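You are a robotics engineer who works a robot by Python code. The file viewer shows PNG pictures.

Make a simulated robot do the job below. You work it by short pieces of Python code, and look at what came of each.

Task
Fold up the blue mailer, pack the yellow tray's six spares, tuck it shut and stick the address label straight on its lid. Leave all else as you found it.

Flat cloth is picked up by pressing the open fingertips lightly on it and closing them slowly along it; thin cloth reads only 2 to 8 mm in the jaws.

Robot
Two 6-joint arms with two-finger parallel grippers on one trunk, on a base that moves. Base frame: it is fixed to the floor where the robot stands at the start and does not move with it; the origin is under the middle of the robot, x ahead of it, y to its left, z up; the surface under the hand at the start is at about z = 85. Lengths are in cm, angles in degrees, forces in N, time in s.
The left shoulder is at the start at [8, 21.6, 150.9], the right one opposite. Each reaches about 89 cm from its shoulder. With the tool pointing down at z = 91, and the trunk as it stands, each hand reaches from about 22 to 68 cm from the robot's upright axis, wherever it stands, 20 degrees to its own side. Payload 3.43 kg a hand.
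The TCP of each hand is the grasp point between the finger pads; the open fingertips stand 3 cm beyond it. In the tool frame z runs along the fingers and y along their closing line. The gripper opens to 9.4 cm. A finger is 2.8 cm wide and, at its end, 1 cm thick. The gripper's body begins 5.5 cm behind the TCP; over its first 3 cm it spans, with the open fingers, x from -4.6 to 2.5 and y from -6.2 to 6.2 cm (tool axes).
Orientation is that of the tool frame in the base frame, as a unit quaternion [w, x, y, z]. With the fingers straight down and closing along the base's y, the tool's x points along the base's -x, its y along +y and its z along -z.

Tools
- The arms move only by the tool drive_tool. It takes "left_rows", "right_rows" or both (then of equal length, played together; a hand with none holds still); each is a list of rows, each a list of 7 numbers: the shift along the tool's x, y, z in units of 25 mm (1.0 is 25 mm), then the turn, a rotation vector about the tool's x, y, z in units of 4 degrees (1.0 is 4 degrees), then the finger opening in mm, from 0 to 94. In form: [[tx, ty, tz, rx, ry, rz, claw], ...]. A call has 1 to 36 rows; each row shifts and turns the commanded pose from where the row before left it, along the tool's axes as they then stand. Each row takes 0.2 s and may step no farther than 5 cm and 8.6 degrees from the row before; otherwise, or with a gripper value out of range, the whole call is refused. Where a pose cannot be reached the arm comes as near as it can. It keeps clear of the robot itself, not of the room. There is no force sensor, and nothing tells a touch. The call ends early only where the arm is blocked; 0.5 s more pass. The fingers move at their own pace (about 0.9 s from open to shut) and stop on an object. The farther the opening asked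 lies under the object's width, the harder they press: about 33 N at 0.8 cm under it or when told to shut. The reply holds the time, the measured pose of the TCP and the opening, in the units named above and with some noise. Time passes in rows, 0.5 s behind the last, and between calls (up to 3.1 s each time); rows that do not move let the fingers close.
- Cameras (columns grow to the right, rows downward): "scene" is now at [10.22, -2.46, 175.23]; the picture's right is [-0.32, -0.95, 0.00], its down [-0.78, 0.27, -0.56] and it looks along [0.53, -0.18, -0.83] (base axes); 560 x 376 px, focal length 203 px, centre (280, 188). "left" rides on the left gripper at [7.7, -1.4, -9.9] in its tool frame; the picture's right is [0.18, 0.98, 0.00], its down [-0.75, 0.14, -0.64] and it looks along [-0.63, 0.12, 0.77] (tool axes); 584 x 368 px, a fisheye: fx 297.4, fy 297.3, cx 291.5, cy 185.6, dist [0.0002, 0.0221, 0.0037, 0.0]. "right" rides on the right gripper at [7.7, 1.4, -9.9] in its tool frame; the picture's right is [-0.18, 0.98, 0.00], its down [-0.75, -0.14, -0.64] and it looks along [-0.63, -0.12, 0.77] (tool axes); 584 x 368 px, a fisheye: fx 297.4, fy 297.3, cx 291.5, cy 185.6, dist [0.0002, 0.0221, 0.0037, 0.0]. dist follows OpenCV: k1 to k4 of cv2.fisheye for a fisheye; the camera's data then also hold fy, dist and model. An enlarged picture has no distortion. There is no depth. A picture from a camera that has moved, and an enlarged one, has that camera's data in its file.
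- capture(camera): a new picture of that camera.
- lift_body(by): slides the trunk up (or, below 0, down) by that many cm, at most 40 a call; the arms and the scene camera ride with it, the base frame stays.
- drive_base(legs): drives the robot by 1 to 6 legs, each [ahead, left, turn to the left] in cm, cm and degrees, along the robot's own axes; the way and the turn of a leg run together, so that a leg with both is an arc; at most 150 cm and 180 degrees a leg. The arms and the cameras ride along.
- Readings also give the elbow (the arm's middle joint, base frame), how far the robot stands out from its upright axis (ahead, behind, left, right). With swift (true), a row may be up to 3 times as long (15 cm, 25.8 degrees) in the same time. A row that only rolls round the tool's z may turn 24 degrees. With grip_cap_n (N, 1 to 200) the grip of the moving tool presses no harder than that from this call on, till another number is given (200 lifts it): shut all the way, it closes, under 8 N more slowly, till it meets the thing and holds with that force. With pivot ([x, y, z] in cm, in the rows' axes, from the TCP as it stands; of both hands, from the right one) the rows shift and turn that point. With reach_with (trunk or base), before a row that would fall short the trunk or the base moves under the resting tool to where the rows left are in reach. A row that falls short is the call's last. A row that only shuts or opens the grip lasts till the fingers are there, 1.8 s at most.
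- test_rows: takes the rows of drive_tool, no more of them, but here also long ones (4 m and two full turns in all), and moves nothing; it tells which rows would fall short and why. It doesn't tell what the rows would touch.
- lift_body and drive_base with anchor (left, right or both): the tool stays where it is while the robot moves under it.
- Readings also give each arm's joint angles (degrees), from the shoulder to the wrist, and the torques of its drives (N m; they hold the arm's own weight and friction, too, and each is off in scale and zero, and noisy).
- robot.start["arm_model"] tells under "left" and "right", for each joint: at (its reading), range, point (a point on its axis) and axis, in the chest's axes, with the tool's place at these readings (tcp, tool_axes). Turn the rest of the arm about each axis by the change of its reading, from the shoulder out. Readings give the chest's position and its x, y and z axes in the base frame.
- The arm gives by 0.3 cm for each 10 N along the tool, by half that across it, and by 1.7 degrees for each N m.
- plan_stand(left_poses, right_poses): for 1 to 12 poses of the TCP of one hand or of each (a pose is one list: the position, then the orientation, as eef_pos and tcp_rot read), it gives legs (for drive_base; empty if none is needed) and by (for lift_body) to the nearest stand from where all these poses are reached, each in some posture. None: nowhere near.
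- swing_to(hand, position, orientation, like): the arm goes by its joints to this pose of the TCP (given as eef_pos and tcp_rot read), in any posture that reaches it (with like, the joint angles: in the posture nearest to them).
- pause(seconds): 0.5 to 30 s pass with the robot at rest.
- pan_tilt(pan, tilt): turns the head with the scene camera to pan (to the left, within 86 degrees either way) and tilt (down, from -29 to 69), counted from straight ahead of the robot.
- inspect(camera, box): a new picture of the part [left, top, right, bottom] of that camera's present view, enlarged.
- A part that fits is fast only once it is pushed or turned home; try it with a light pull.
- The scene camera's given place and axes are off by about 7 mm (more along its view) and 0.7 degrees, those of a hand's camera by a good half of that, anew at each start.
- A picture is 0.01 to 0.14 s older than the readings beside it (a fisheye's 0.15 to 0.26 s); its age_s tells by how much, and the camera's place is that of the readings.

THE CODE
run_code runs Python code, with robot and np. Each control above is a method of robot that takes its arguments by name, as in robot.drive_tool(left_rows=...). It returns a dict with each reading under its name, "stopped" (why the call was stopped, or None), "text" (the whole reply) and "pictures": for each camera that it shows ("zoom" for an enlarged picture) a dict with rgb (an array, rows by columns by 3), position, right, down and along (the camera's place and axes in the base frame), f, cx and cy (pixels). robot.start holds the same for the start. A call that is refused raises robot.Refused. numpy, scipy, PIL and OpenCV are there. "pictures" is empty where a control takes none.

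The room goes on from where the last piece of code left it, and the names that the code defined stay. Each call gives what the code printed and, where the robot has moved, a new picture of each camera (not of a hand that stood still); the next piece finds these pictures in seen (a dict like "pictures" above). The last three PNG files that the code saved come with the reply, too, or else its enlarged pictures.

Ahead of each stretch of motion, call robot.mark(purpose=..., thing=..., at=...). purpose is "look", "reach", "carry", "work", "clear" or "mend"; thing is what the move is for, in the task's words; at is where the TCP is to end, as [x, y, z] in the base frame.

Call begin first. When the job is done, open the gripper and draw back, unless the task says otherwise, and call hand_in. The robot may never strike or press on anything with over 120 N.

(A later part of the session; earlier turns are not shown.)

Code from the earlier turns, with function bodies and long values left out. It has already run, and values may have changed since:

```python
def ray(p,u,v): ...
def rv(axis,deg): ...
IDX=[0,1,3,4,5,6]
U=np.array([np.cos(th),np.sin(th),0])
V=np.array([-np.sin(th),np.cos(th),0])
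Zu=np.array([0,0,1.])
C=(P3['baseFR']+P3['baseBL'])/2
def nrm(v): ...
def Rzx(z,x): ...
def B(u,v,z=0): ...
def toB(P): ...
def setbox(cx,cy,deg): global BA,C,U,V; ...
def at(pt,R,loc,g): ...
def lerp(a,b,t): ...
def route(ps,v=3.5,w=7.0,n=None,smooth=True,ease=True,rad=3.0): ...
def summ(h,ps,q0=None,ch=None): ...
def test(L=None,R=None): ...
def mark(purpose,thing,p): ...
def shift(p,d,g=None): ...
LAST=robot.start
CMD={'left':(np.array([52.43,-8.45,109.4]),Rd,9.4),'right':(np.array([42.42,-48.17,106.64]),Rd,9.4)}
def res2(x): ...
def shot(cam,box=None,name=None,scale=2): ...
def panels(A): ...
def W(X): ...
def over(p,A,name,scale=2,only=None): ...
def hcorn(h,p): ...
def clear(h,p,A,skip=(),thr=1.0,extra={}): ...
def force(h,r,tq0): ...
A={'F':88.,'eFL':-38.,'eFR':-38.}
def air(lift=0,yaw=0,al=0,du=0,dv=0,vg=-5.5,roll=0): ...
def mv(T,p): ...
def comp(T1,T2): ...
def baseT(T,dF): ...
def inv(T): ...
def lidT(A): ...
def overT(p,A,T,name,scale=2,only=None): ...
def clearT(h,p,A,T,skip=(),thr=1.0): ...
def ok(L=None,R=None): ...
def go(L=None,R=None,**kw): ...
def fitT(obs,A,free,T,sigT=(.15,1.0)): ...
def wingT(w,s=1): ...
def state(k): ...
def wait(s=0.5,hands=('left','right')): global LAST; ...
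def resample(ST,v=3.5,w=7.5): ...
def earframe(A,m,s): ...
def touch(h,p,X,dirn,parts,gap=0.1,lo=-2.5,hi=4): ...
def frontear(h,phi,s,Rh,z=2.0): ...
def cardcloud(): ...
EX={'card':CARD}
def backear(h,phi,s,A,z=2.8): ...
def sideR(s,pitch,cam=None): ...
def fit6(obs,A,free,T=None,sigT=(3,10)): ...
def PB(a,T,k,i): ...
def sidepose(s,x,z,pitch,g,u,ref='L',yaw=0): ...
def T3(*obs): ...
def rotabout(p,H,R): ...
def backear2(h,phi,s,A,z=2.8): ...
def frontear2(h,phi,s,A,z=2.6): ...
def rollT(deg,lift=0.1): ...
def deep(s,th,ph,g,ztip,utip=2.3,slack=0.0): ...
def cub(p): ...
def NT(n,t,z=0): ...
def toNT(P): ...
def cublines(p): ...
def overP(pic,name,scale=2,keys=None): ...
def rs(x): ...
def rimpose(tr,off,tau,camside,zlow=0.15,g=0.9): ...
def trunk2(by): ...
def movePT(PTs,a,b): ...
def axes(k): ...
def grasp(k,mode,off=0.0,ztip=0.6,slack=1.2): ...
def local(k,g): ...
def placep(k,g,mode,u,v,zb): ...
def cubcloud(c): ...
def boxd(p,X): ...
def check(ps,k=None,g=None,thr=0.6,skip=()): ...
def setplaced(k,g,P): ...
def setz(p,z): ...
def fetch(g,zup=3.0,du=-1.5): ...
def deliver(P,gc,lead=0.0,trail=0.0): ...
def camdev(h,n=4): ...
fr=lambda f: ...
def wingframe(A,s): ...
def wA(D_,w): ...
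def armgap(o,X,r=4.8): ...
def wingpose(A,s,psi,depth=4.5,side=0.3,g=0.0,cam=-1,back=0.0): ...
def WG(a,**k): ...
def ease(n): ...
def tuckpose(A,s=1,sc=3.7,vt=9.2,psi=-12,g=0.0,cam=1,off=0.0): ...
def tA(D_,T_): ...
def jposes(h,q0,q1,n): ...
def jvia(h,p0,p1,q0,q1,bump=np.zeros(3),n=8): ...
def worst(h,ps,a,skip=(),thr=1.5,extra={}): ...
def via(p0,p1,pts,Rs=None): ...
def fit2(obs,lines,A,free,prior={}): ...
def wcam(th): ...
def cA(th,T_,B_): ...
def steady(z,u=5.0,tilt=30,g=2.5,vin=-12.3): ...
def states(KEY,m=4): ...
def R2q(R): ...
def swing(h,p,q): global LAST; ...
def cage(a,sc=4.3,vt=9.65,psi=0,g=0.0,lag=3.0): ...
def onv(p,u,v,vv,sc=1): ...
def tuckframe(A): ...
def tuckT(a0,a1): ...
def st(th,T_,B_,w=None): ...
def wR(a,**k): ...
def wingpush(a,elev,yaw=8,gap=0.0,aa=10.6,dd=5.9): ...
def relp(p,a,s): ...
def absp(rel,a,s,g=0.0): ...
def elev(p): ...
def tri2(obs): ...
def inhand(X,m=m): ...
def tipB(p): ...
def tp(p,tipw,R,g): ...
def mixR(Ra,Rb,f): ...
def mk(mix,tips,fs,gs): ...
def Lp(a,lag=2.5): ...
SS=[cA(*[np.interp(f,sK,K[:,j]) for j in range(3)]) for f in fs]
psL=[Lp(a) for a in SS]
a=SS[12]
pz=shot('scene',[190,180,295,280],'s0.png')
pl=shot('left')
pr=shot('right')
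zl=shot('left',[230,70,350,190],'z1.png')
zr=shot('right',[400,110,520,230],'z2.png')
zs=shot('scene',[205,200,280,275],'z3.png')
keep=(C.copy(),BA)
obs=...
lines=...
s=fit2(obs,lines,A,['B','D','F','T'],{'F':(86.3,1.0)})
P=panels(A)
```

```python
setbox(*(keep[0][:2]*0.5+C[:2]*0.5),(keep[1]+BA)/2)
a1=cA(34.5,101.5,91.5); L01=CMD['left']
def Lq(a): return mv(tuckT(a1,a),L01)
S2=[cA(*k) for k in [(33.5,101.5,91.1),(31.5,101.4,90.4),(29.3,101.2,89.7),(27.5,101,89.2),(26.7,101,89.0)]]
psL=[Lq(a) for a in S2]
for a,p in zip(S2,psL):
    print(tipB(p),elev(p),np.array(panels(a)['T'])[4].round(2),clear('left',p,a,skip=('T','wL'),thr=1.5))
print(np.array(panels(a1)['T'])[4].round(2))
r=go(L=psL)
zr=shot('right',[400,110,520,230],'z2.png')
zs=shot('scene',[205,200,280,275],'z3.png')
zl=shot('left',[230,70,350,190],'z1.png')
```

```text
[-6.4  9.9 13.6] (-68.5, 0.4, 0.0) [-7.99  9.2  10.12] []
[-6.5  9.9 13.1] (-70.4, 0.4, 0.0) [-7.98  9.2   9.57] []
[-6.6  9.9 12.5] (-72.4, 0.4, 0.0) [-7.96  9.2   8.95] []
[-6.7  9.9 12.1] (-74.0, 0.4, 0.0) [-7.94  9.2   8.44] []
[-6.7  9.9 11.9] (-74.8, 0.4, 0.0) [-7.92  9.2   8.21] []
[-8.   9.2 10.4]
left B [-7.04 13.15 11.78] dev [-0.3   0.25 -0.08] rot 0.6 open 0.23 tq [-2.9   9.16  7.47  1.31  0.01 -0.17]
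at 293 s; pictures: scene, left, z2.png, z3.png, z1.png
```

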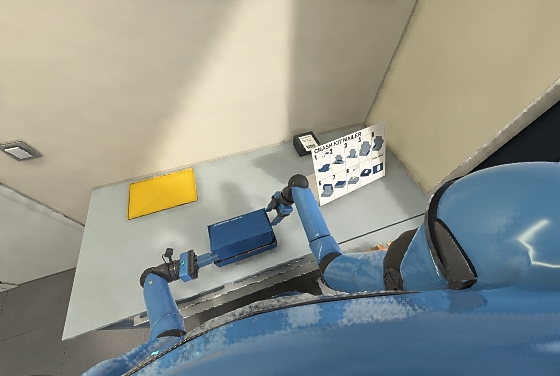

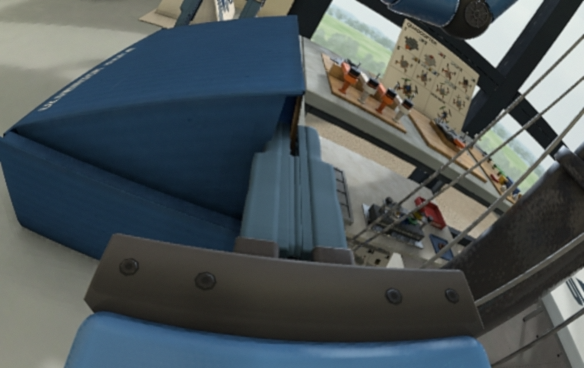

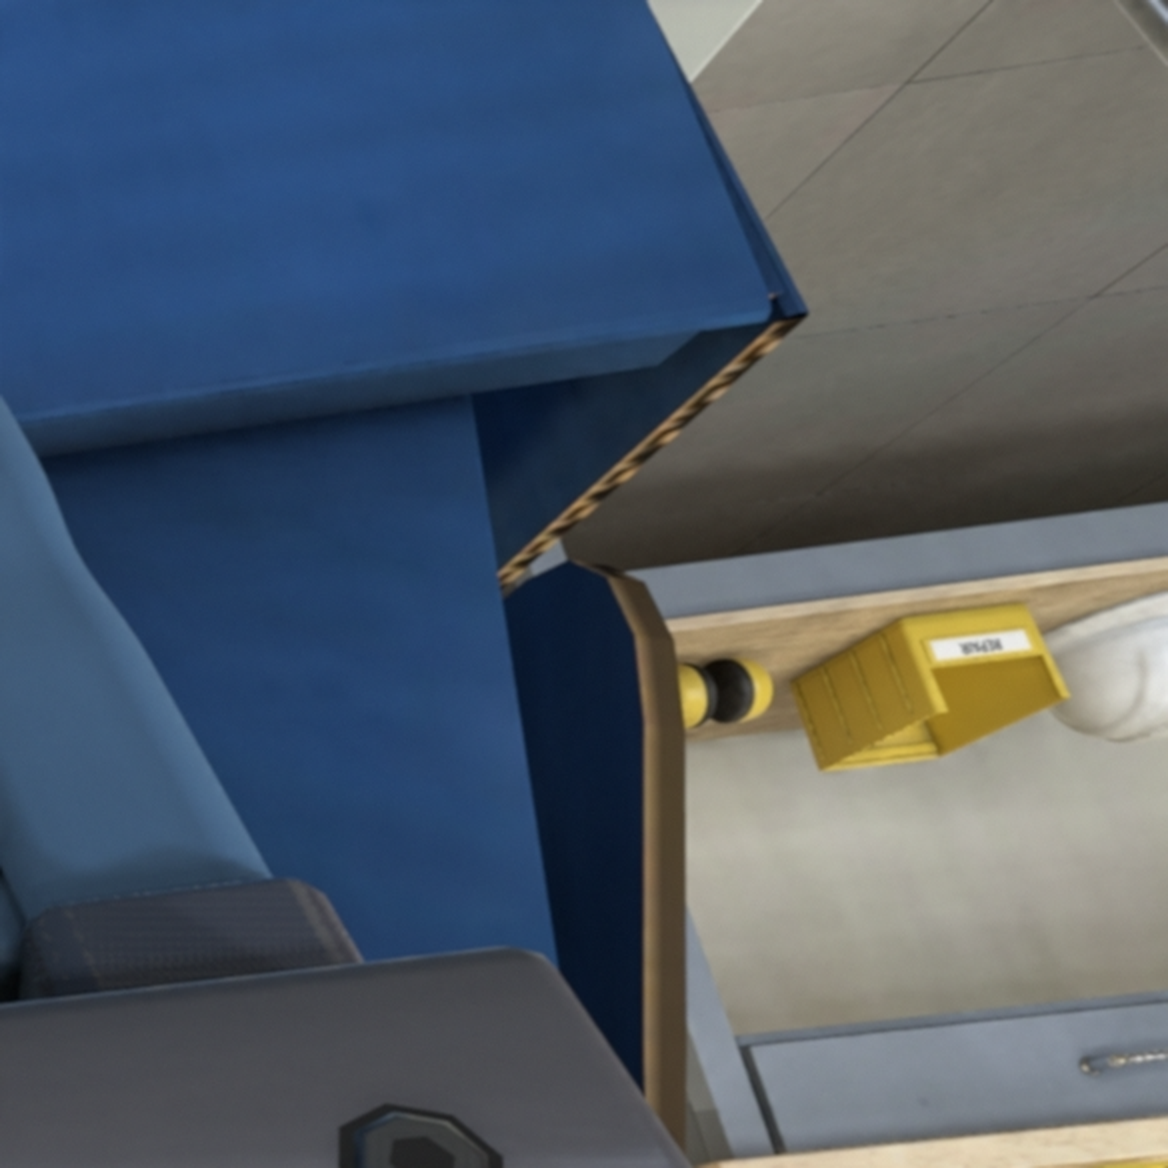

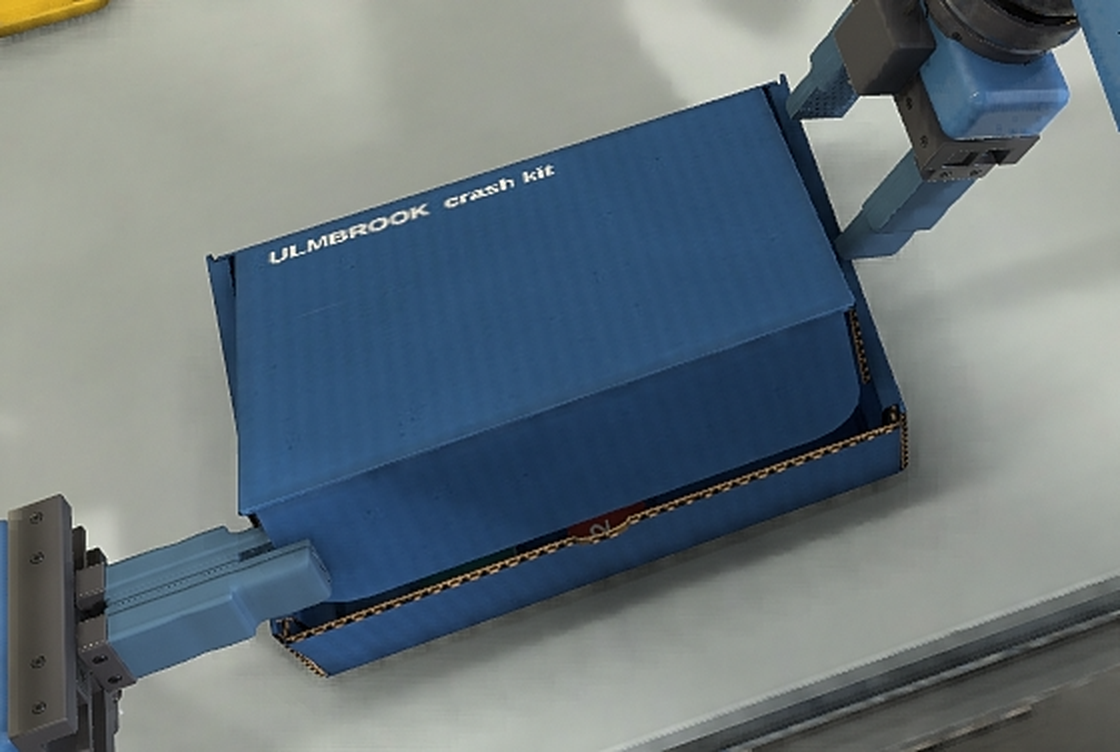

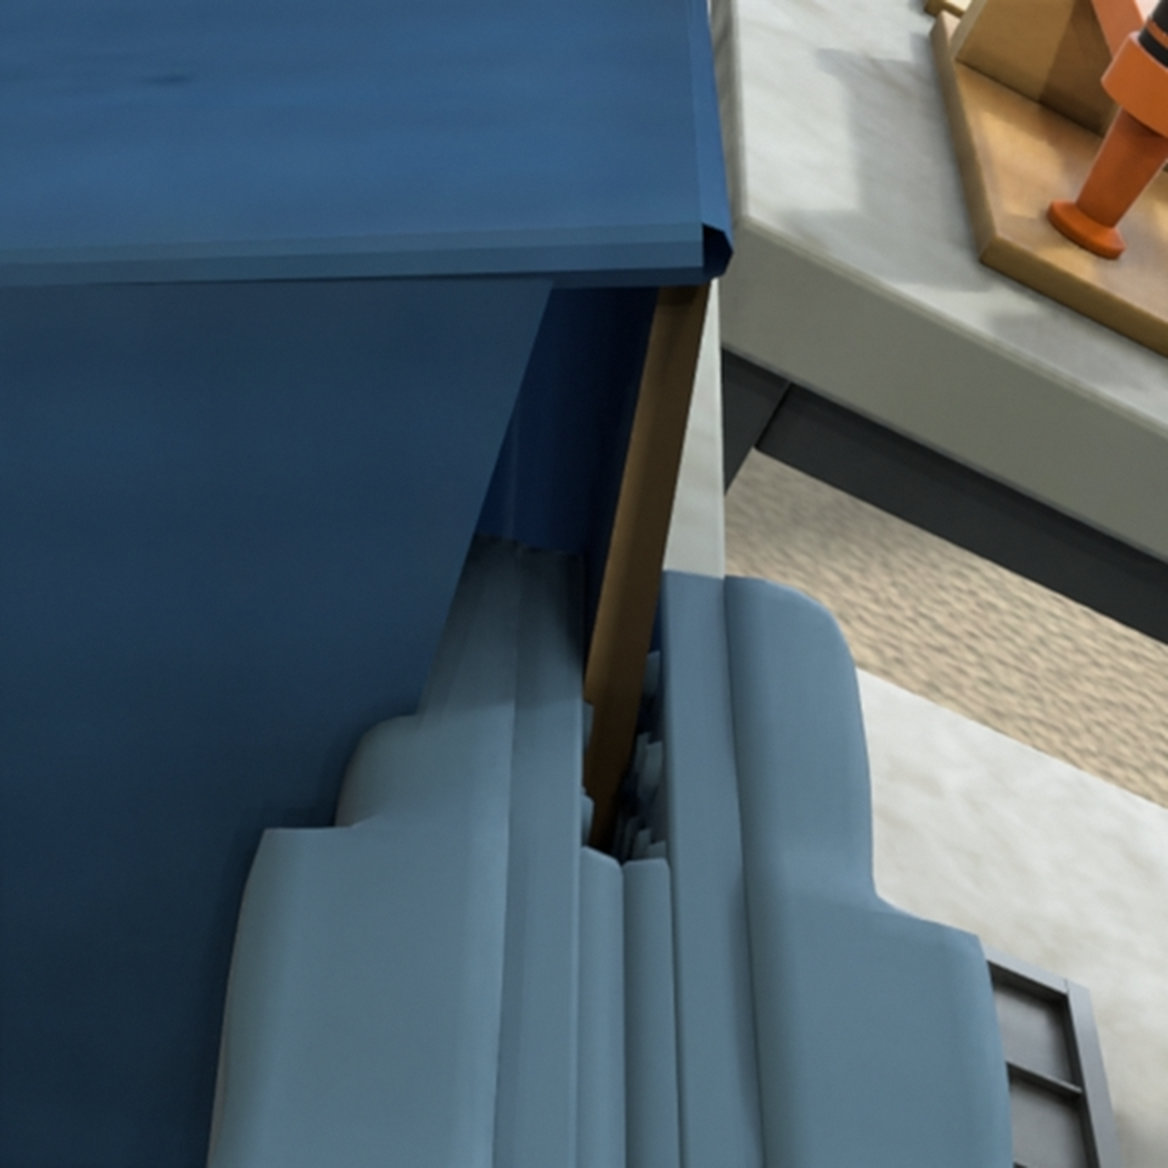

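```python
def edgeuz(pa,pb,vv):
    # pa,pb: (pic,[(u,v),(u,v)]) two picture points on the same edge; returns u,z at box v=vv
    Am=[];b=[]
    for p,(q1,q2) in (pa,pb):
        n=nrm(np.cross(ray(p,q1[0]/2,q1[1]/2),ray(p,q2[0]/2,q2[1]/2))); o=np.array(p['position'])
        Am.append([n@U,n@Zu]); b.append(n@(o-B(0,vv,0)))
    return np.linalg.solve(Am,b).round(2)
for vv in (-9,-5):
    print(vv,'tuck tip',edgeuz((zs,[(380,592),(800,441)]),(zr,[(565,562),(506,597)]),vv),'wall top',edgeuz((zs,[(300,638),(890,425)]),(zr,[(778,327),(503,578)]),vv))
zs2=shot('scene',[212,240,250,272],'z1.png'); zs3=shot('scene',[245,225,283,257],'z2.png')
```

```text
-9 tuck tip [-8.1   8.52] wall top [-8.55  7.93]
-5 tuck tip [-7.99  8.1 ] wall top [-8.57  7.92]
at 293 s; pictures: z1.png, z2.png
```

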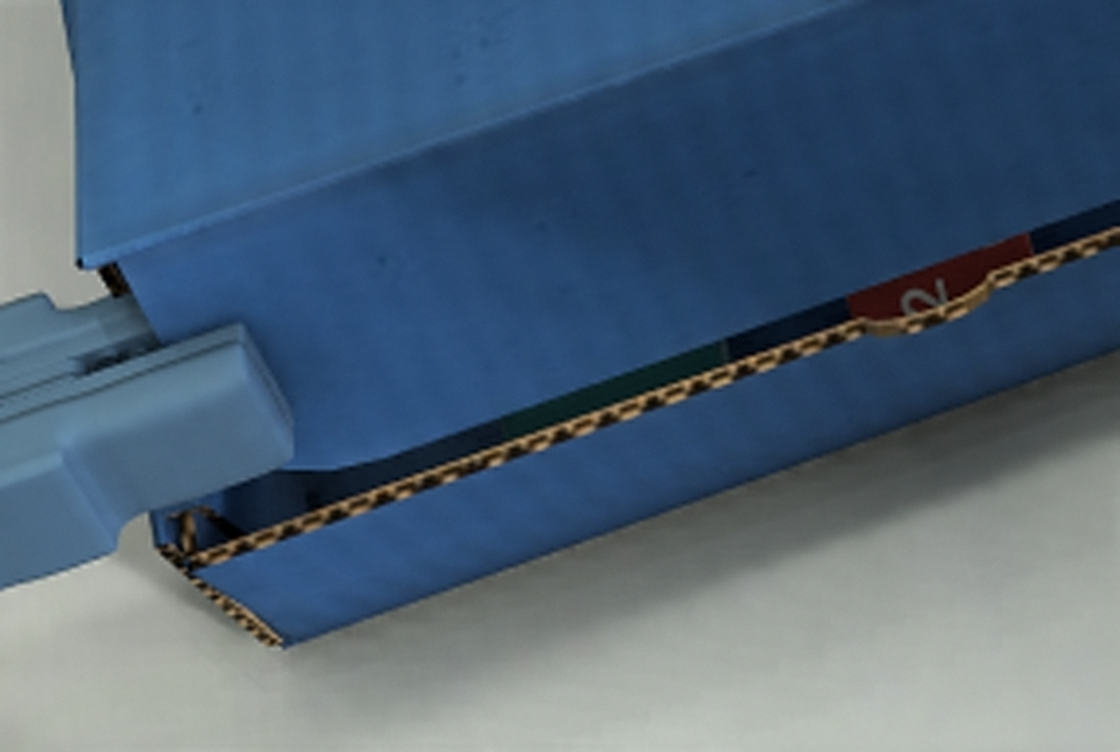

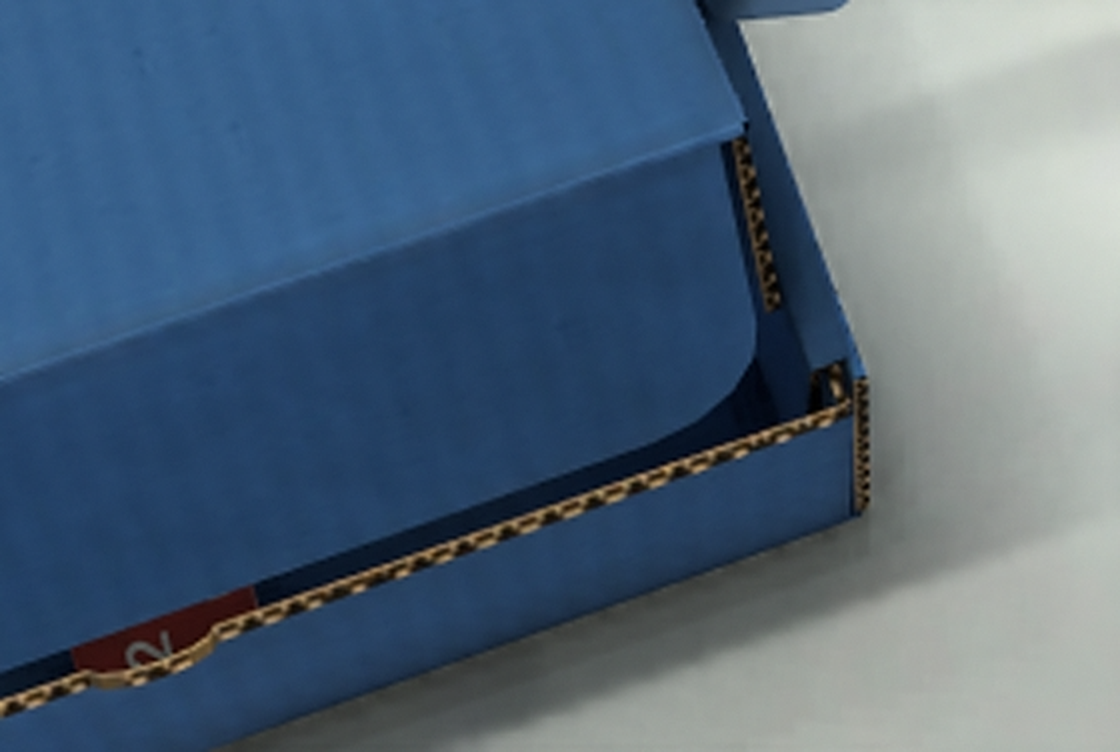

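```python
S3=[cA(*k) for k in [(25.8,101,88.9),(24.0,100.9,88.9),(22.3,100.6,89.0),(21.3,100.3,89.1)]]
psL=[Lq(a) for a in S3]
for a,p in zip(S3,psL):
    print(tipB(p),elev(p),np.array(panels(a)['T'])[4].round(2),clear('left',p,a,skip=('T','wL'),thr=1.5))
tqL1=np.array(LAST['left_joint torques'])[IDX]
r=go(L=psL)
print(force('left',r,tqL1))
zr=shot('right',[400,110,520,230],'z2.png')
zs=shot('scene',[205,200,280,275],'z3.png')
zl=shot('left',[230,70,350,190],'z1.png')
```

```text
[-6.8  9.9 11.6] (-75.7, 0.4, 0.1) [-7.91  9.2   7.96] []
[-6.9  9.9 11.1] (-77.4, 0.4, 0.1) [-7.91  9.2   7.45] ['oL/f-u 1.44', 'iL/f-u 1.49']
[-7.   9.9 10.7] (-78.8, 0.4, 0.1) [-7.94  9.2   6.97] ['eFL/f-u 1.46', 'oL/f-u 1.01', 'sL/f-u 1.09', 'iL/f-u 1.08']
[-7.1  9.9 10.4] (-79.5, 0.4, 0.1) [-7.98  9.2   6.69] ['F/f+u 1.47', 'eFL/f-u 1.21', 'oL/f-u 0.76', 'sL/f-u 0.84', 'iL/f-u 0.84']
left B [-7.34 13.03 10.38] dev [-0.24  0.13 -0.05] rot 0.5 open 0.27 tq [-2.53  8.72  5.84  1.5   0.4  -0.2 ]
[-1.42 -0.53  1.03]
at 294 s; pictures: scene, left, z2.png, z3.png, z1.png
```

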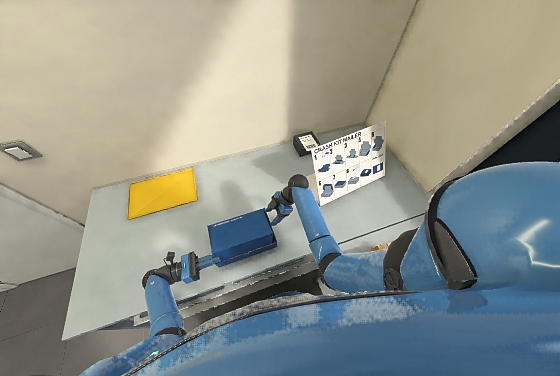

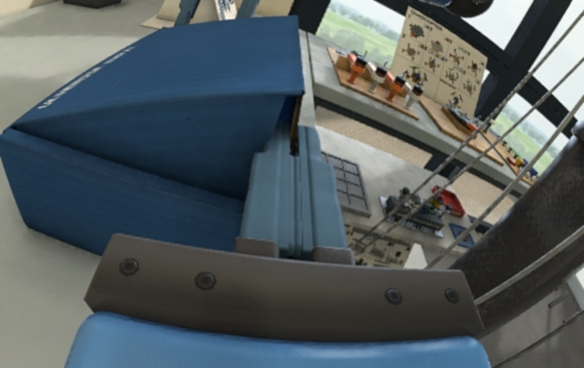

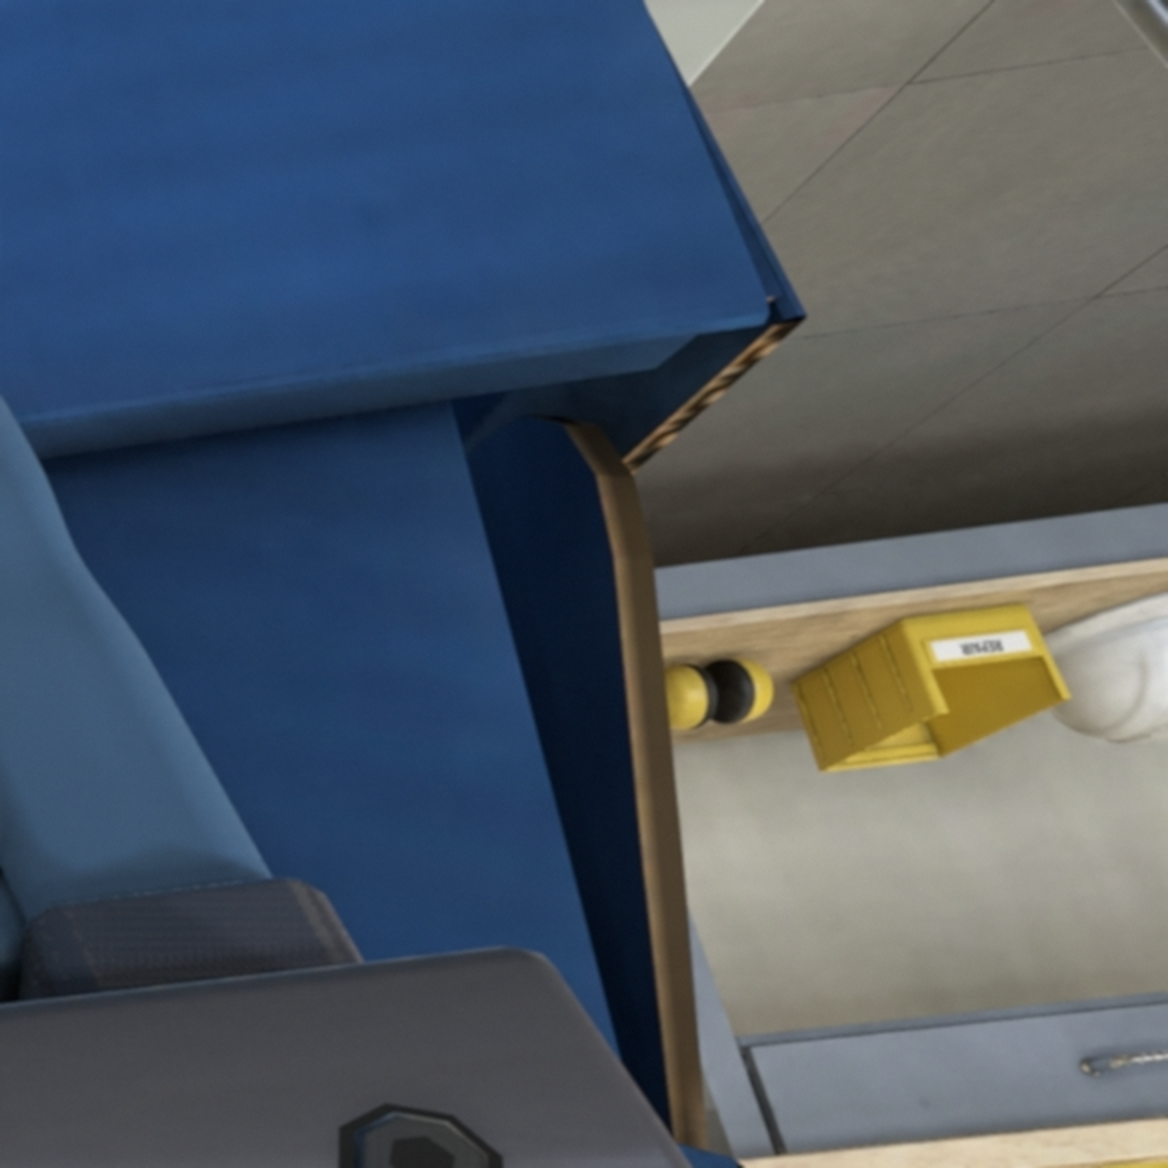

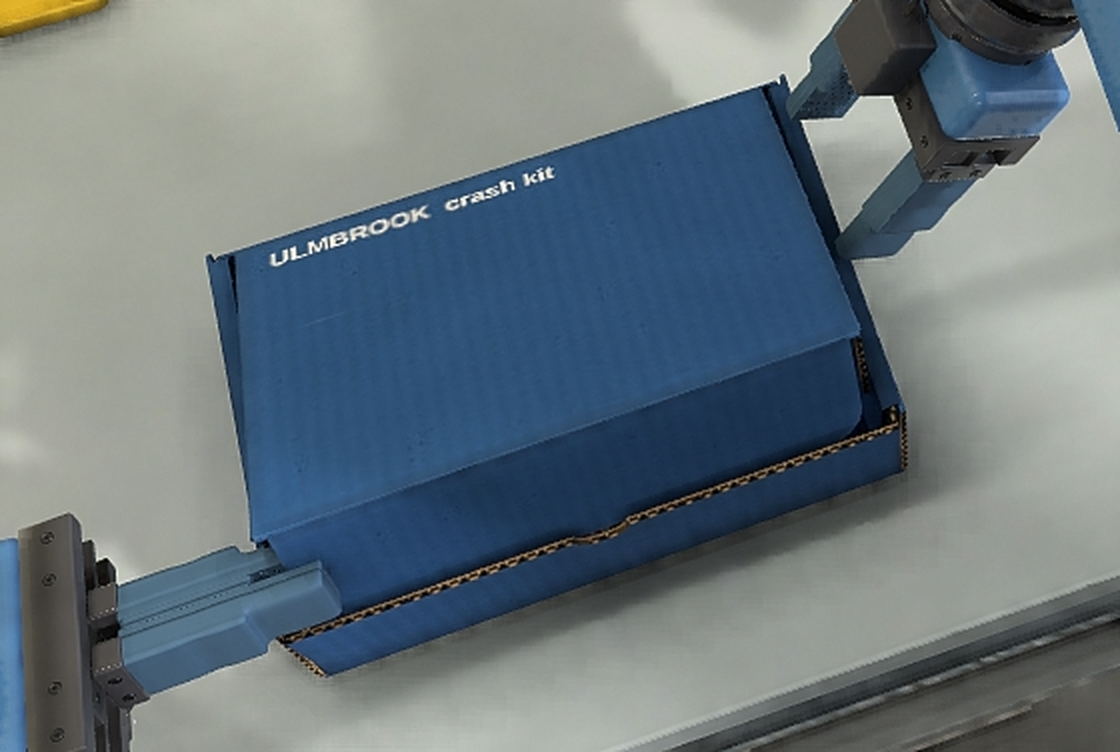

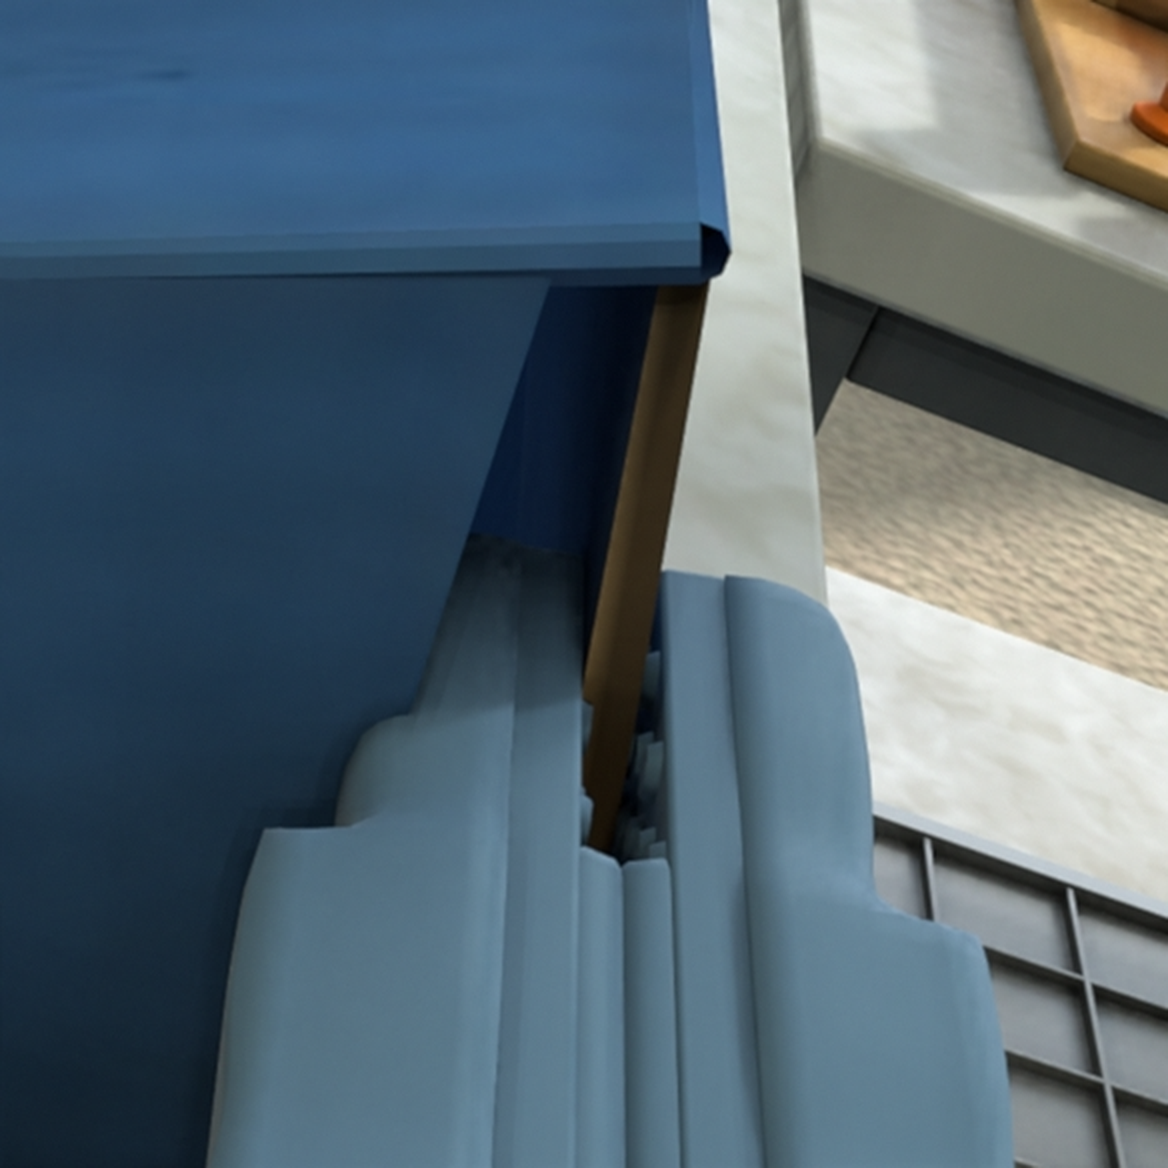

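```python
A.update({k:S3[-1][k] for k in ['B','D','T','wL','wR']})
pr=shot('right')
obs=[(zs,2,[('D',2,252,540),('D',1,860,335),('D',0,764,88),('D',3,237,255),('F',5,290,641),('F',6,325,675),('F',1,902,422),('F',0,905,467),('oL',2,207,257),('oR',2,783,76)]),
     (zr,2,[('F',1,795,320)]),
     (zl,2,[('D',2,716,250)])]
lines=[(1,'F',1,2,630,468),(1,'T',0,1,685,1120),(2,'D',2,3,5,255)]
s=fit2(obs,lines,A,['B','D','F','T'],{'F':(86.3,1.0),'T':(101,2)})
print(s.fun.round(1))
P=panels(A); print(180-A['B']-A['D'],np.array(P['T'])[[3,0]].round(2),np.array(P['F'])[1].round(2))
over(zs,A,'o_s.png',2,only=['T','F','D']); over(pr,A,'o_r.png',2,only=['T','F','wR','oR','D']); over(shot('left'),A,'o_l.png',2,only=['T','F','wL','oL','D'])
```

```text
pose [ 53.42  -8.04 -10.29] moved [ 0.25  0.04 -0.55  0.16] +- [0.14 0.23 0.47] {'B': (90.6, 0.8), 'D': (67.0, 0.9), 'F': (86.2, 0.7), 'T': (101.4, 2.0)} maxres 2.8
[ 0.8  0.6  1.4 -0.5 -1.1 -1.  -0.3 -1.8 -1.   0.5  2.8  0.2 -0.2  1.3 -1.9  2.2  1.4 -1.  -0.5 -0.2  0.4  0.1 -0.3  0.2 -0.1  0.8 -0.1  0.1 -0.1 -0.5  0.1
  0.1 -0.2 -0.3 -0.2 -0.3 -0.  -0.5 -0.1  0.2  0.1 -0.1  0.1 -0.4  0.6  0.   0.  -0.1  0.1 -0.1  0.2]
22.411014406456957 [[ -8.06  -9.2    6.98]
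 [ -6.68 -11.15  14.05]] [ -8.71 -12.55   7.69]
at 294 s; pictures: o_s.png, o_r.png, o_l.png
```

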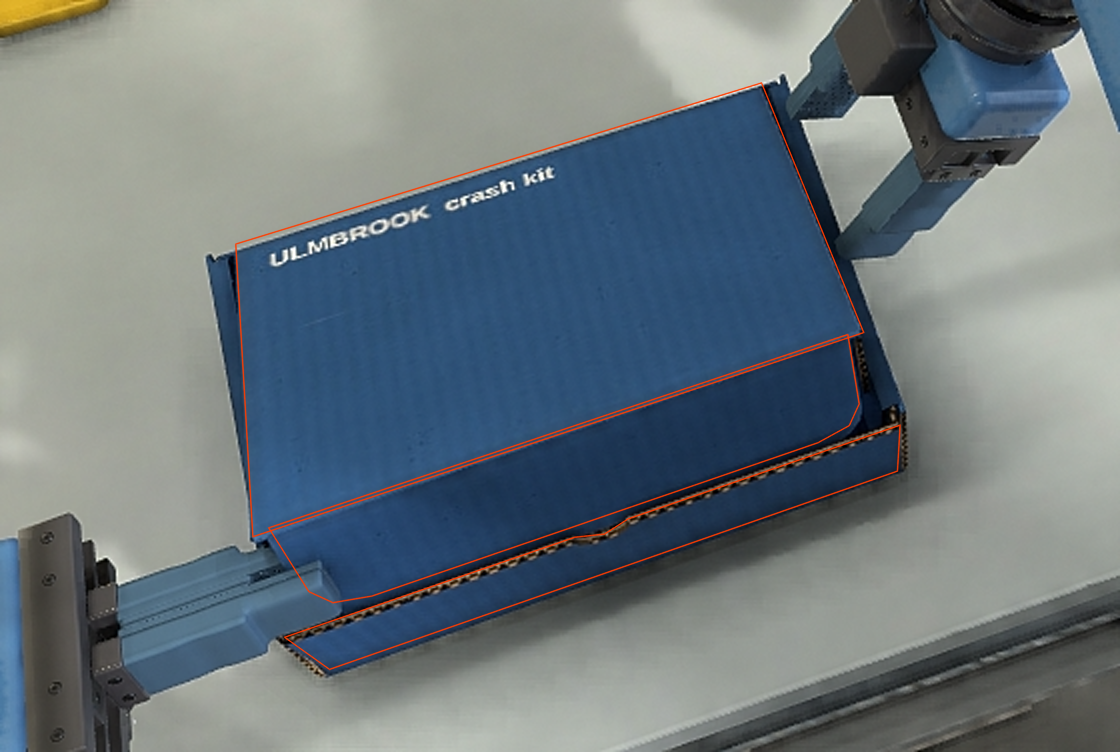

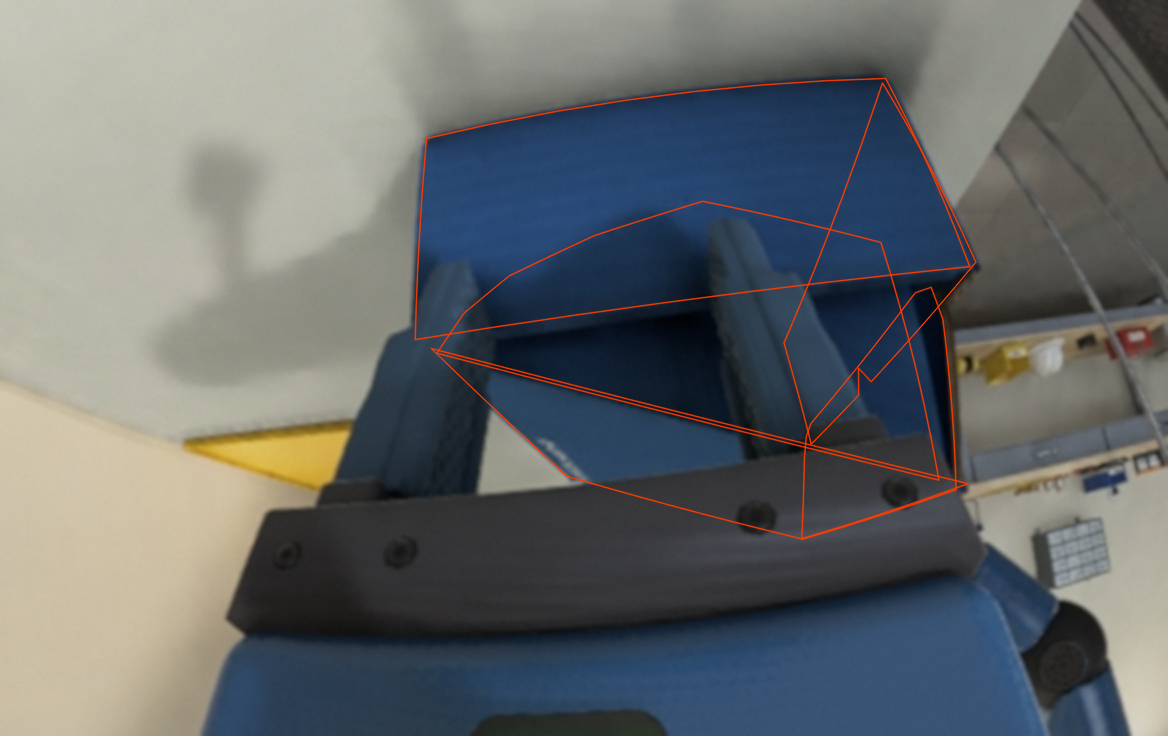

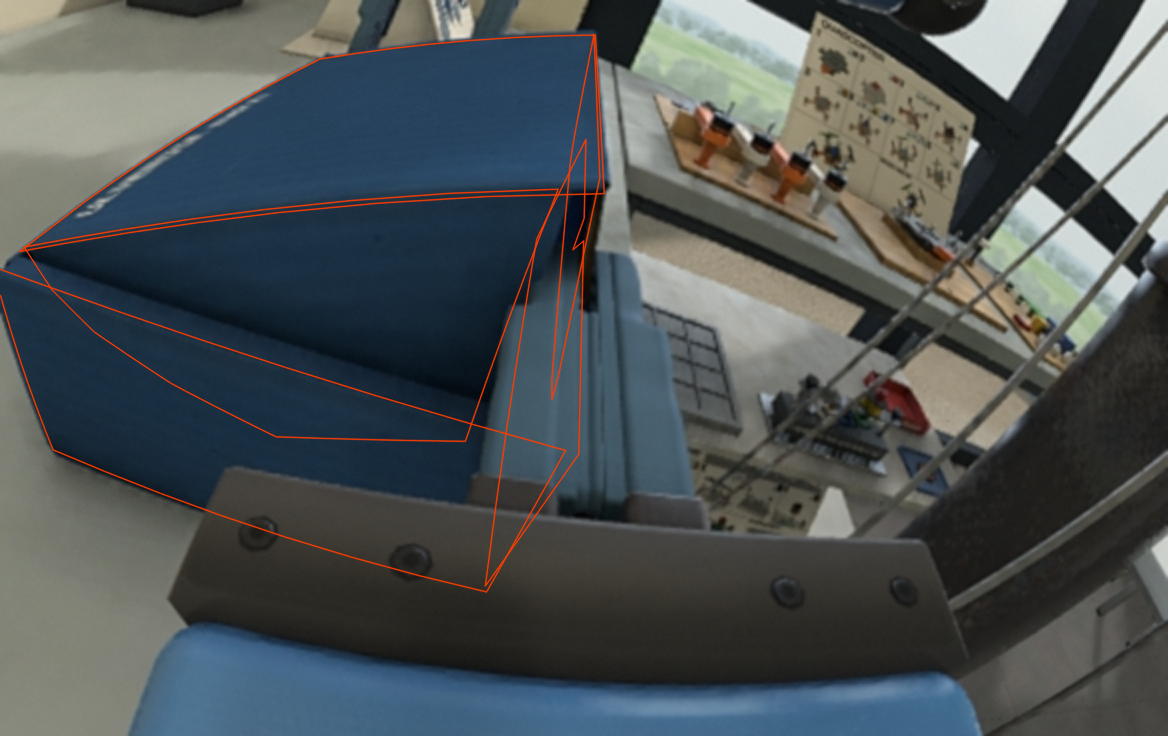

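```python
def lidplane(a):
    P=W(panels(a)['D']); o=(P[0]+P[3])/2; e=nrm(P[1]-P[0]); n=np.cross(V,e); n=n*np.sign(n@Zu); return o,e,n
def lidpress(a,s,v,R,gap=0.0,g=0.0,off=0.22):
    o,e,n=lidplane(a); p=at(o+s*e+v*V,R,(1.4,0,3),g)
    X=hcorn('right',p); X=np.r_[X['f+'],X['f-']]; d=((X-o)@n).min()-off
    return shift(p,n*(gap-d))
a2=st(21.0,97.5,90.6,87.6)
for tilt,lean in [(30,0),(25,8),(20,10)]:
    Rp=rv(V,-lean)@rv(U,tilt)@Rzx(-Zu,-V)
    Pp=lidpress(a2,13.0,-2.0,Rp,gap=0.15)
    c=CMD['right']
    w1=shift(c,2.2*Zu-0.9*V); w1=(w1[0],w1[1],5.0)
    w2=at(B(-1,-11.0,15.2),mixR(c[1],Rp,0.5),(1.4,0,3),1.5)
    w3=shift(Pp,1.8*Zu-1.2*V)
    psR=route([c,w1,w2,w3,Pp],v=3.0)
    print(tilt,lean,np.array([Rp[:,2]@U,Rp[:,2]@V,Rp[2,2]]).round(2),len(psR),worst('right',psR[1:-1],A,thr=2.0,extra=EX)); summ('right',psR)
    summ('right',psR+[lidpress(st(t,90,91,88),13,-2,Rp) for t in (15,10,5,0)])
```

```text
30 0 [-0.    0.5  -0.87] 9 {'D/f+': (0.7, 1), 'wR/f+': (0.67, 1), 'T/f+': (1.99, 6)}
right 9 rows err 0.01 margin 11@4 dq 6 elbowz 114 wristz 114 minJ6 96 q@ [  -6.    2.  108.   31. -104.  -76.] qend [-19.  -0. 107.  29. -96. -66.]
right 13 rows err 0.01 margin 11@4 dq 6 elbowz 113 wristz 114 minJ6 88 q@ [  -6.    2.  108.   31. -104.  -76.] qend [-19.  -3. 101.  28. -88. -70.]
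25 8 [ 0.13  0.42 -0.9 ] 9 {'D/f+': (0.59, 1), 'wR/f+': (0.56, 1)}
right 9 rows err 0.00 margin 13@3 dq 7 elbowz 113 wristz 114 minJ6 91 q@ [  -3.    1.  107.   29. -102.  -81.] qend [-23.  -3. 112.  20. -91. -65.]
right 13 rows err 0.00 margin 13@3 dq 7 elbowz 113 wristz 114 minJ6 82 q@ [  -3.    1.  107.   29. -102.  -81.] qend [-24.  -6. 106.  20. -82. -68.]
20 10 [ 0.16  0.34 -0.93] 9 {'D/f+': (0.54, 1), 'wR/f+': (0.51, 1)}
right 9 rows err 0.00 margin 14@3 dq 7 elbowz 113 wristz 114 minJ6 92 q@ [  -5.    1.  108.   26. -101.  -80.] qend [-27.  -3. 113.  13. -92. -63.]
right 13 rows err 0.00 margin 14@3 dq 7 elbowz 113 wristz 114 minJ6 82 q@ [  -5.    1.  108.   26. -101.  -80.] qend [-28.  -6. 106.  13. -82. -64.]
at 294 s; pictures: none, as the robot has not moved
```

```python
Rp=CMD['right'][1]; c=CMD['right']
a1=dict(A); L01=CMD['left']
a2=st(21.1,97.6,90.6,87.6)
Pp=lidpress(a2,13.0,-2.0,Rp,gap=0.25)
w1=shift(c,3.4*Zu-1.5*V); w1=(w1[0],w1[1],4.5)
w2=at(B(-1.2,-11.5,15.2),Rp,(1.4,0,3),1.2)
w3=shift(Pp,1.8*Zu-1.2*V)
psR=route([c,w1,w2,w3,Pp],v=3.0)
print(len(psR),worst('right',psR[1:-1],A,thr=2.0,extra=EX))
Le=mv(tuckT(a1,a2),L01); print(tipB(Le),elev(Le),clear('left',Le,a2,skip=('T',),thr=1.0),np.array(panels(a2)['T'])[4].round(2))
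psL=[lerp(L01,Le,f) for f in (0.4,0.8,1.0)]
nL=len(psR)
mark('reach','lid of the mailer',Pp[0])
r=go(L=psL+[Le]*(nL-1),R=[c,c]+psR)
zs=shot('scene',[205,200,280,275],'z3.png'); pl=shot('left'); pr=shot('right')
over(zs,a2,'o_s.png',2,only=['T','F','D']); over(pr,a2,'o_r.png',2,only=['T','F','oR','D']); over(pl,a2,'o_l.png',2,only=['T','F','wL','oL','D'])
```

```text
9 {'D/f+': (1.06, 6), 'wR/f+': (1.4, 1)}
[-7.7  9.7 10.1] (-77.0, 0.9, 0.0) ['eFL/f-u 0.81', 'wL/f- 0.45', 'oL/f-u 0.41', 'sL/f-u 0.49', 'iL/f-u 0.47'] [-8.51  9.2   6.7 ]
left B [-7.98 12.88 10.14] dev [-0.23  0.14  0.02] rot 0.2 open 0.24 tq [-3.49  7.07  6.44  1.29  1.1   0.31]
right B [-3.88 -2.23 16.64] dev [-0.23  0.06  0.07] rot 0.5 open 1.61 tq [-0.5   8.15  6.55  0.19  0.7   0.02]
at 297 s; pictures: scene, right, left, o_s.png, o_r.png, o_l.png
```

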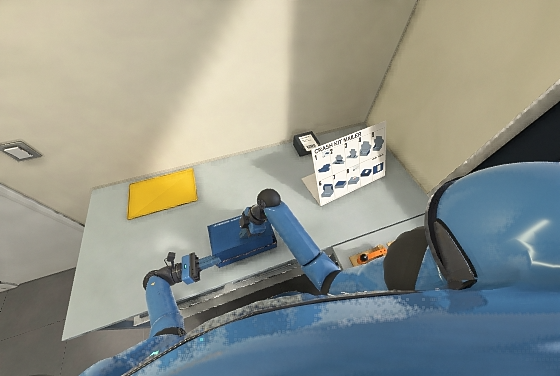

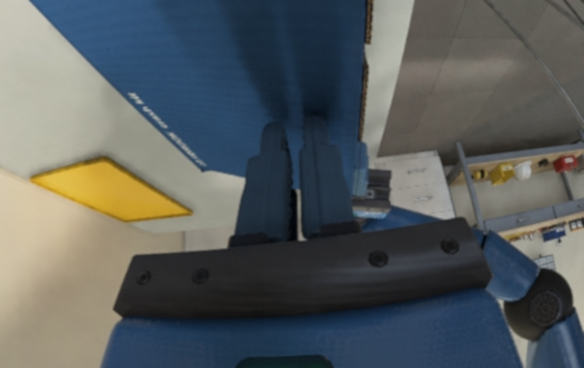

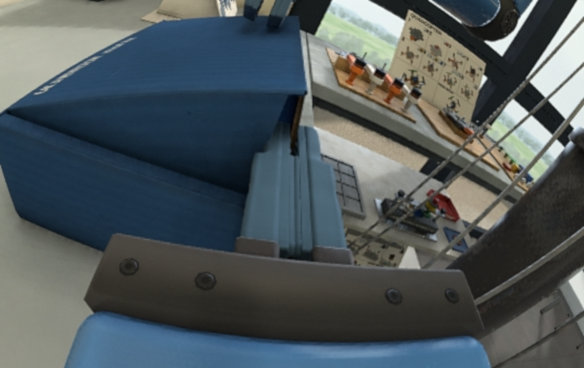

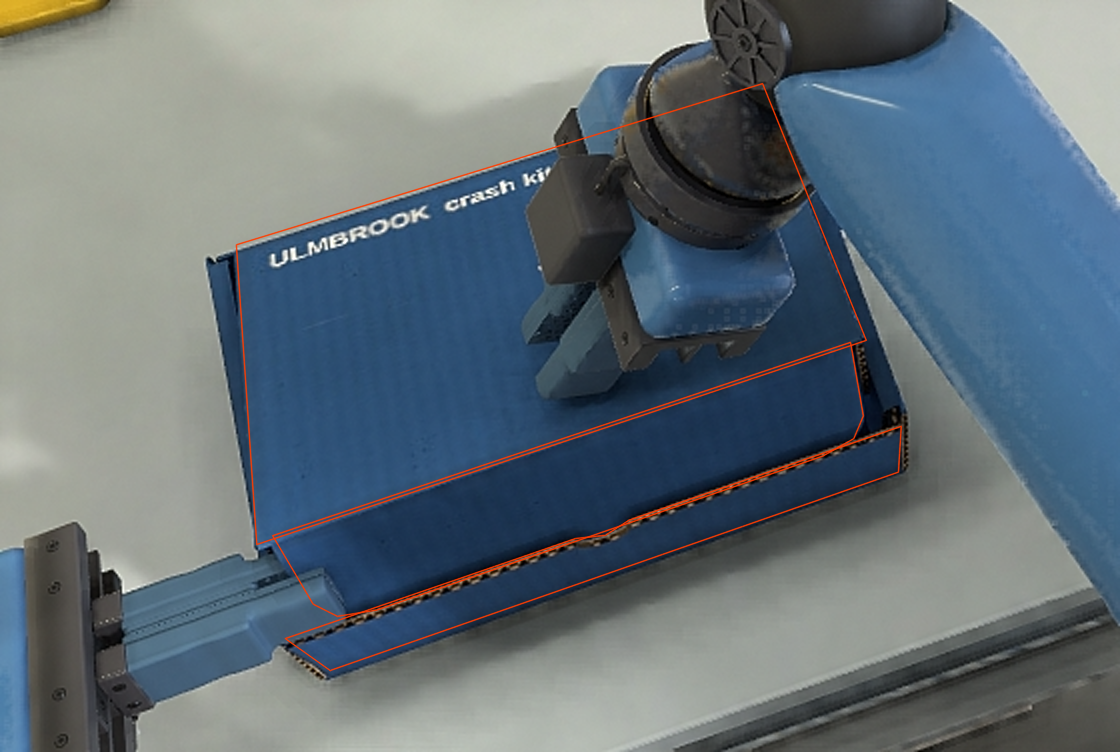

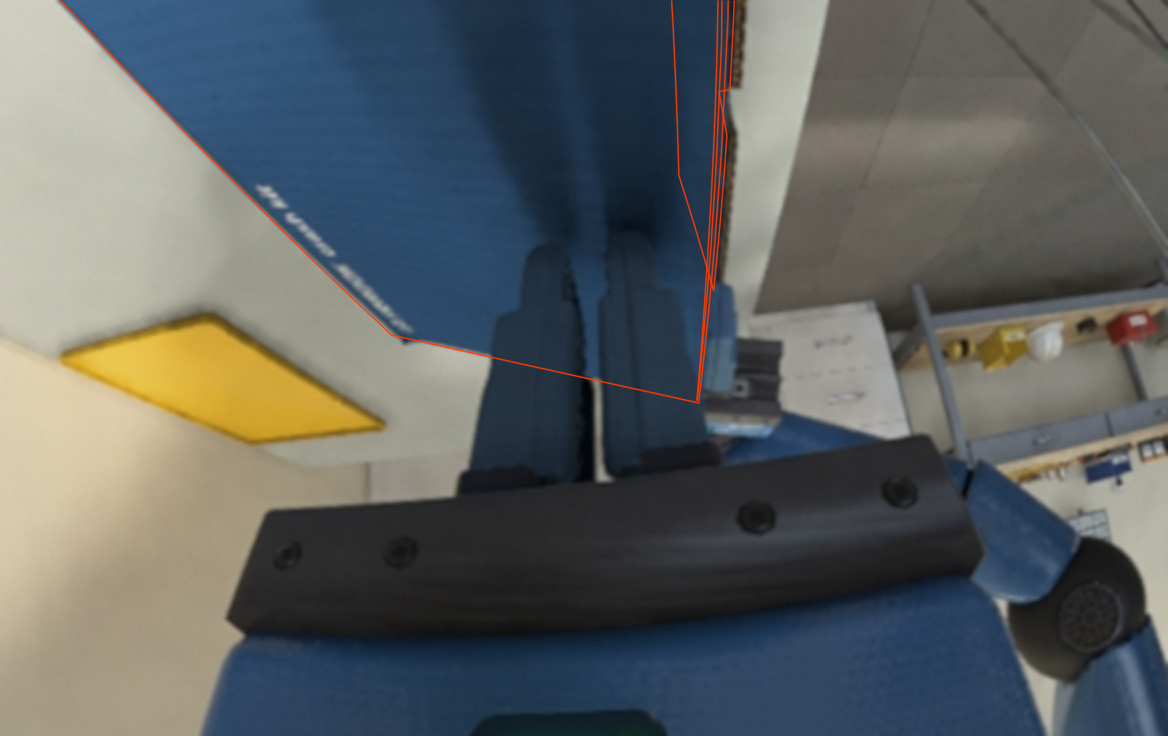

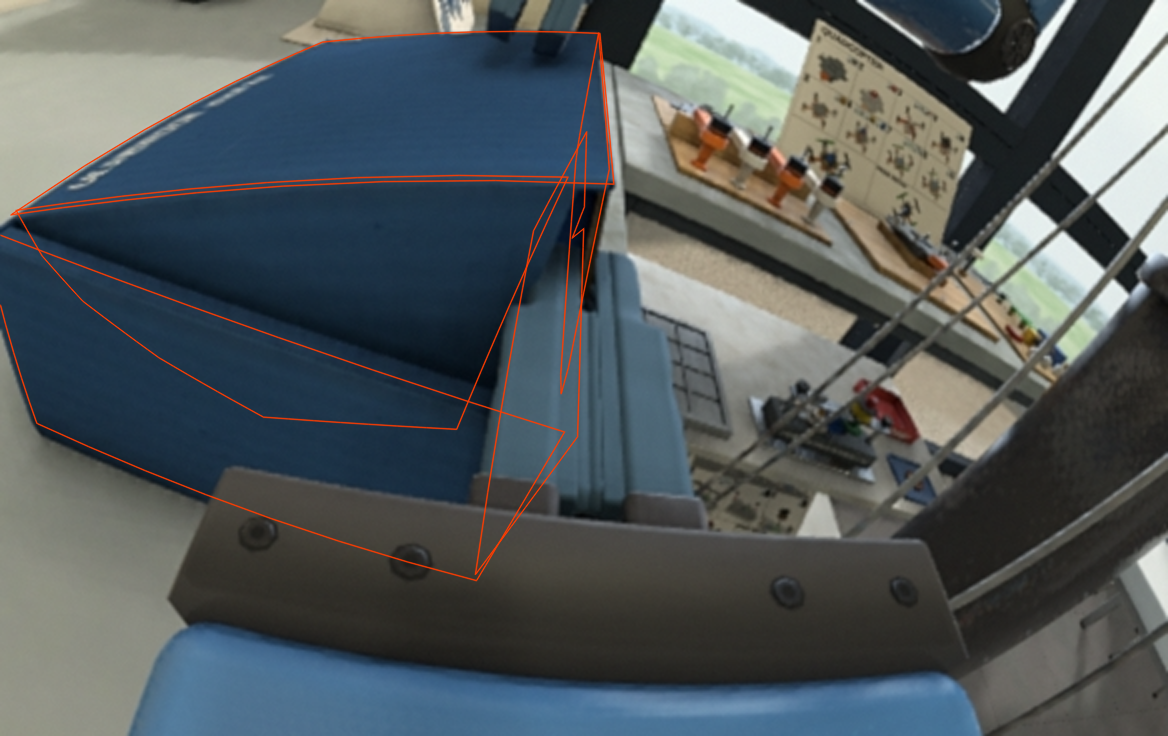

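```python
A.update({k:a2[k] for k in ['B','D','T','wL','wR']})
cL=CMD['left']; cR=(CMD['right'][0],CMD['right'][1],1.6)
X=hcorn('right',cR); X=np.r_[X['f+'],X['f-']]; o,e,n=lidplane(A); i=np.argmin((X-o)@n); print('contact',toB(X[i]).round(2),((X[i]-o)@n).round(2),((X[i]-o)@e).round(2))
s_c=float((X[i]-o)@e); off=float((X[i]-o)@n); dP=cR[0]-X[i]; vc=toB(X[i])[1]
def pressth(th,Bb=90.8):
    o,e,n=lidplane(st(th,90,Bb,88)); return (o+s_c*e+vc*V+off*n+dP,cR[1],1.6)
l1=shift((cL[0],cL[1],0.85),-0.12*U)
psL=[l1,l1,shift(l1,1.0*V),shift(l1,2.8*V+0.1*Zu),shift(l1,4.8*V+0.6*Zu),shift(l1,6.3*V+1.3*Zu),shift(l1,7*V+1.8*Zu)]
ths=[20.3,18,15,11.5,8,5,3,2]
psR=[cR]*5+[pressth(t) for t in ths]
psL+= [psL[-1]]*(len(psR)-len(psL))
summ('left',psL); test(L=psL,R=psR)
print([toB(p[0]-dP).round(1) for p in psR[4:]])
```

```text
contact [-5.45 -2.03 13.27] 0.18 14.68
left 13 rows err 0.00 margin -6@6 dq 3 elbowz 114 wristz 95 minJ6 111 q@ [  36.    7.   56. -107.  121. -108.] qend [  36.    7.   56. -107.  121. -108.]
left hand would fall short: row 5, 6, 7 (row 5: joint 5 at its end (1 is at the shoulder); short by 2.0 cm and 0.0 degrees; the last pose is in reach with the trunk moved by -40.0 cm; with reach_with the robot looks for a place from which the rows are in reach)
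[array([-5.4, -2. , 13.3]), array([-5.6, -2. , 13.1]), array([-5.7, -2. , 12.5]), array([-6. , -2. , 11.8]), array([-6.2, -2. , 10.9]), array([-6.3, -2. , 10. ]), array([-6.4, -2. ,  9.3]), array([-6.5, -2. ,  8.8]), array([-6.5, -2. ,  8.5])]
at 297 s; pictures: scene
```

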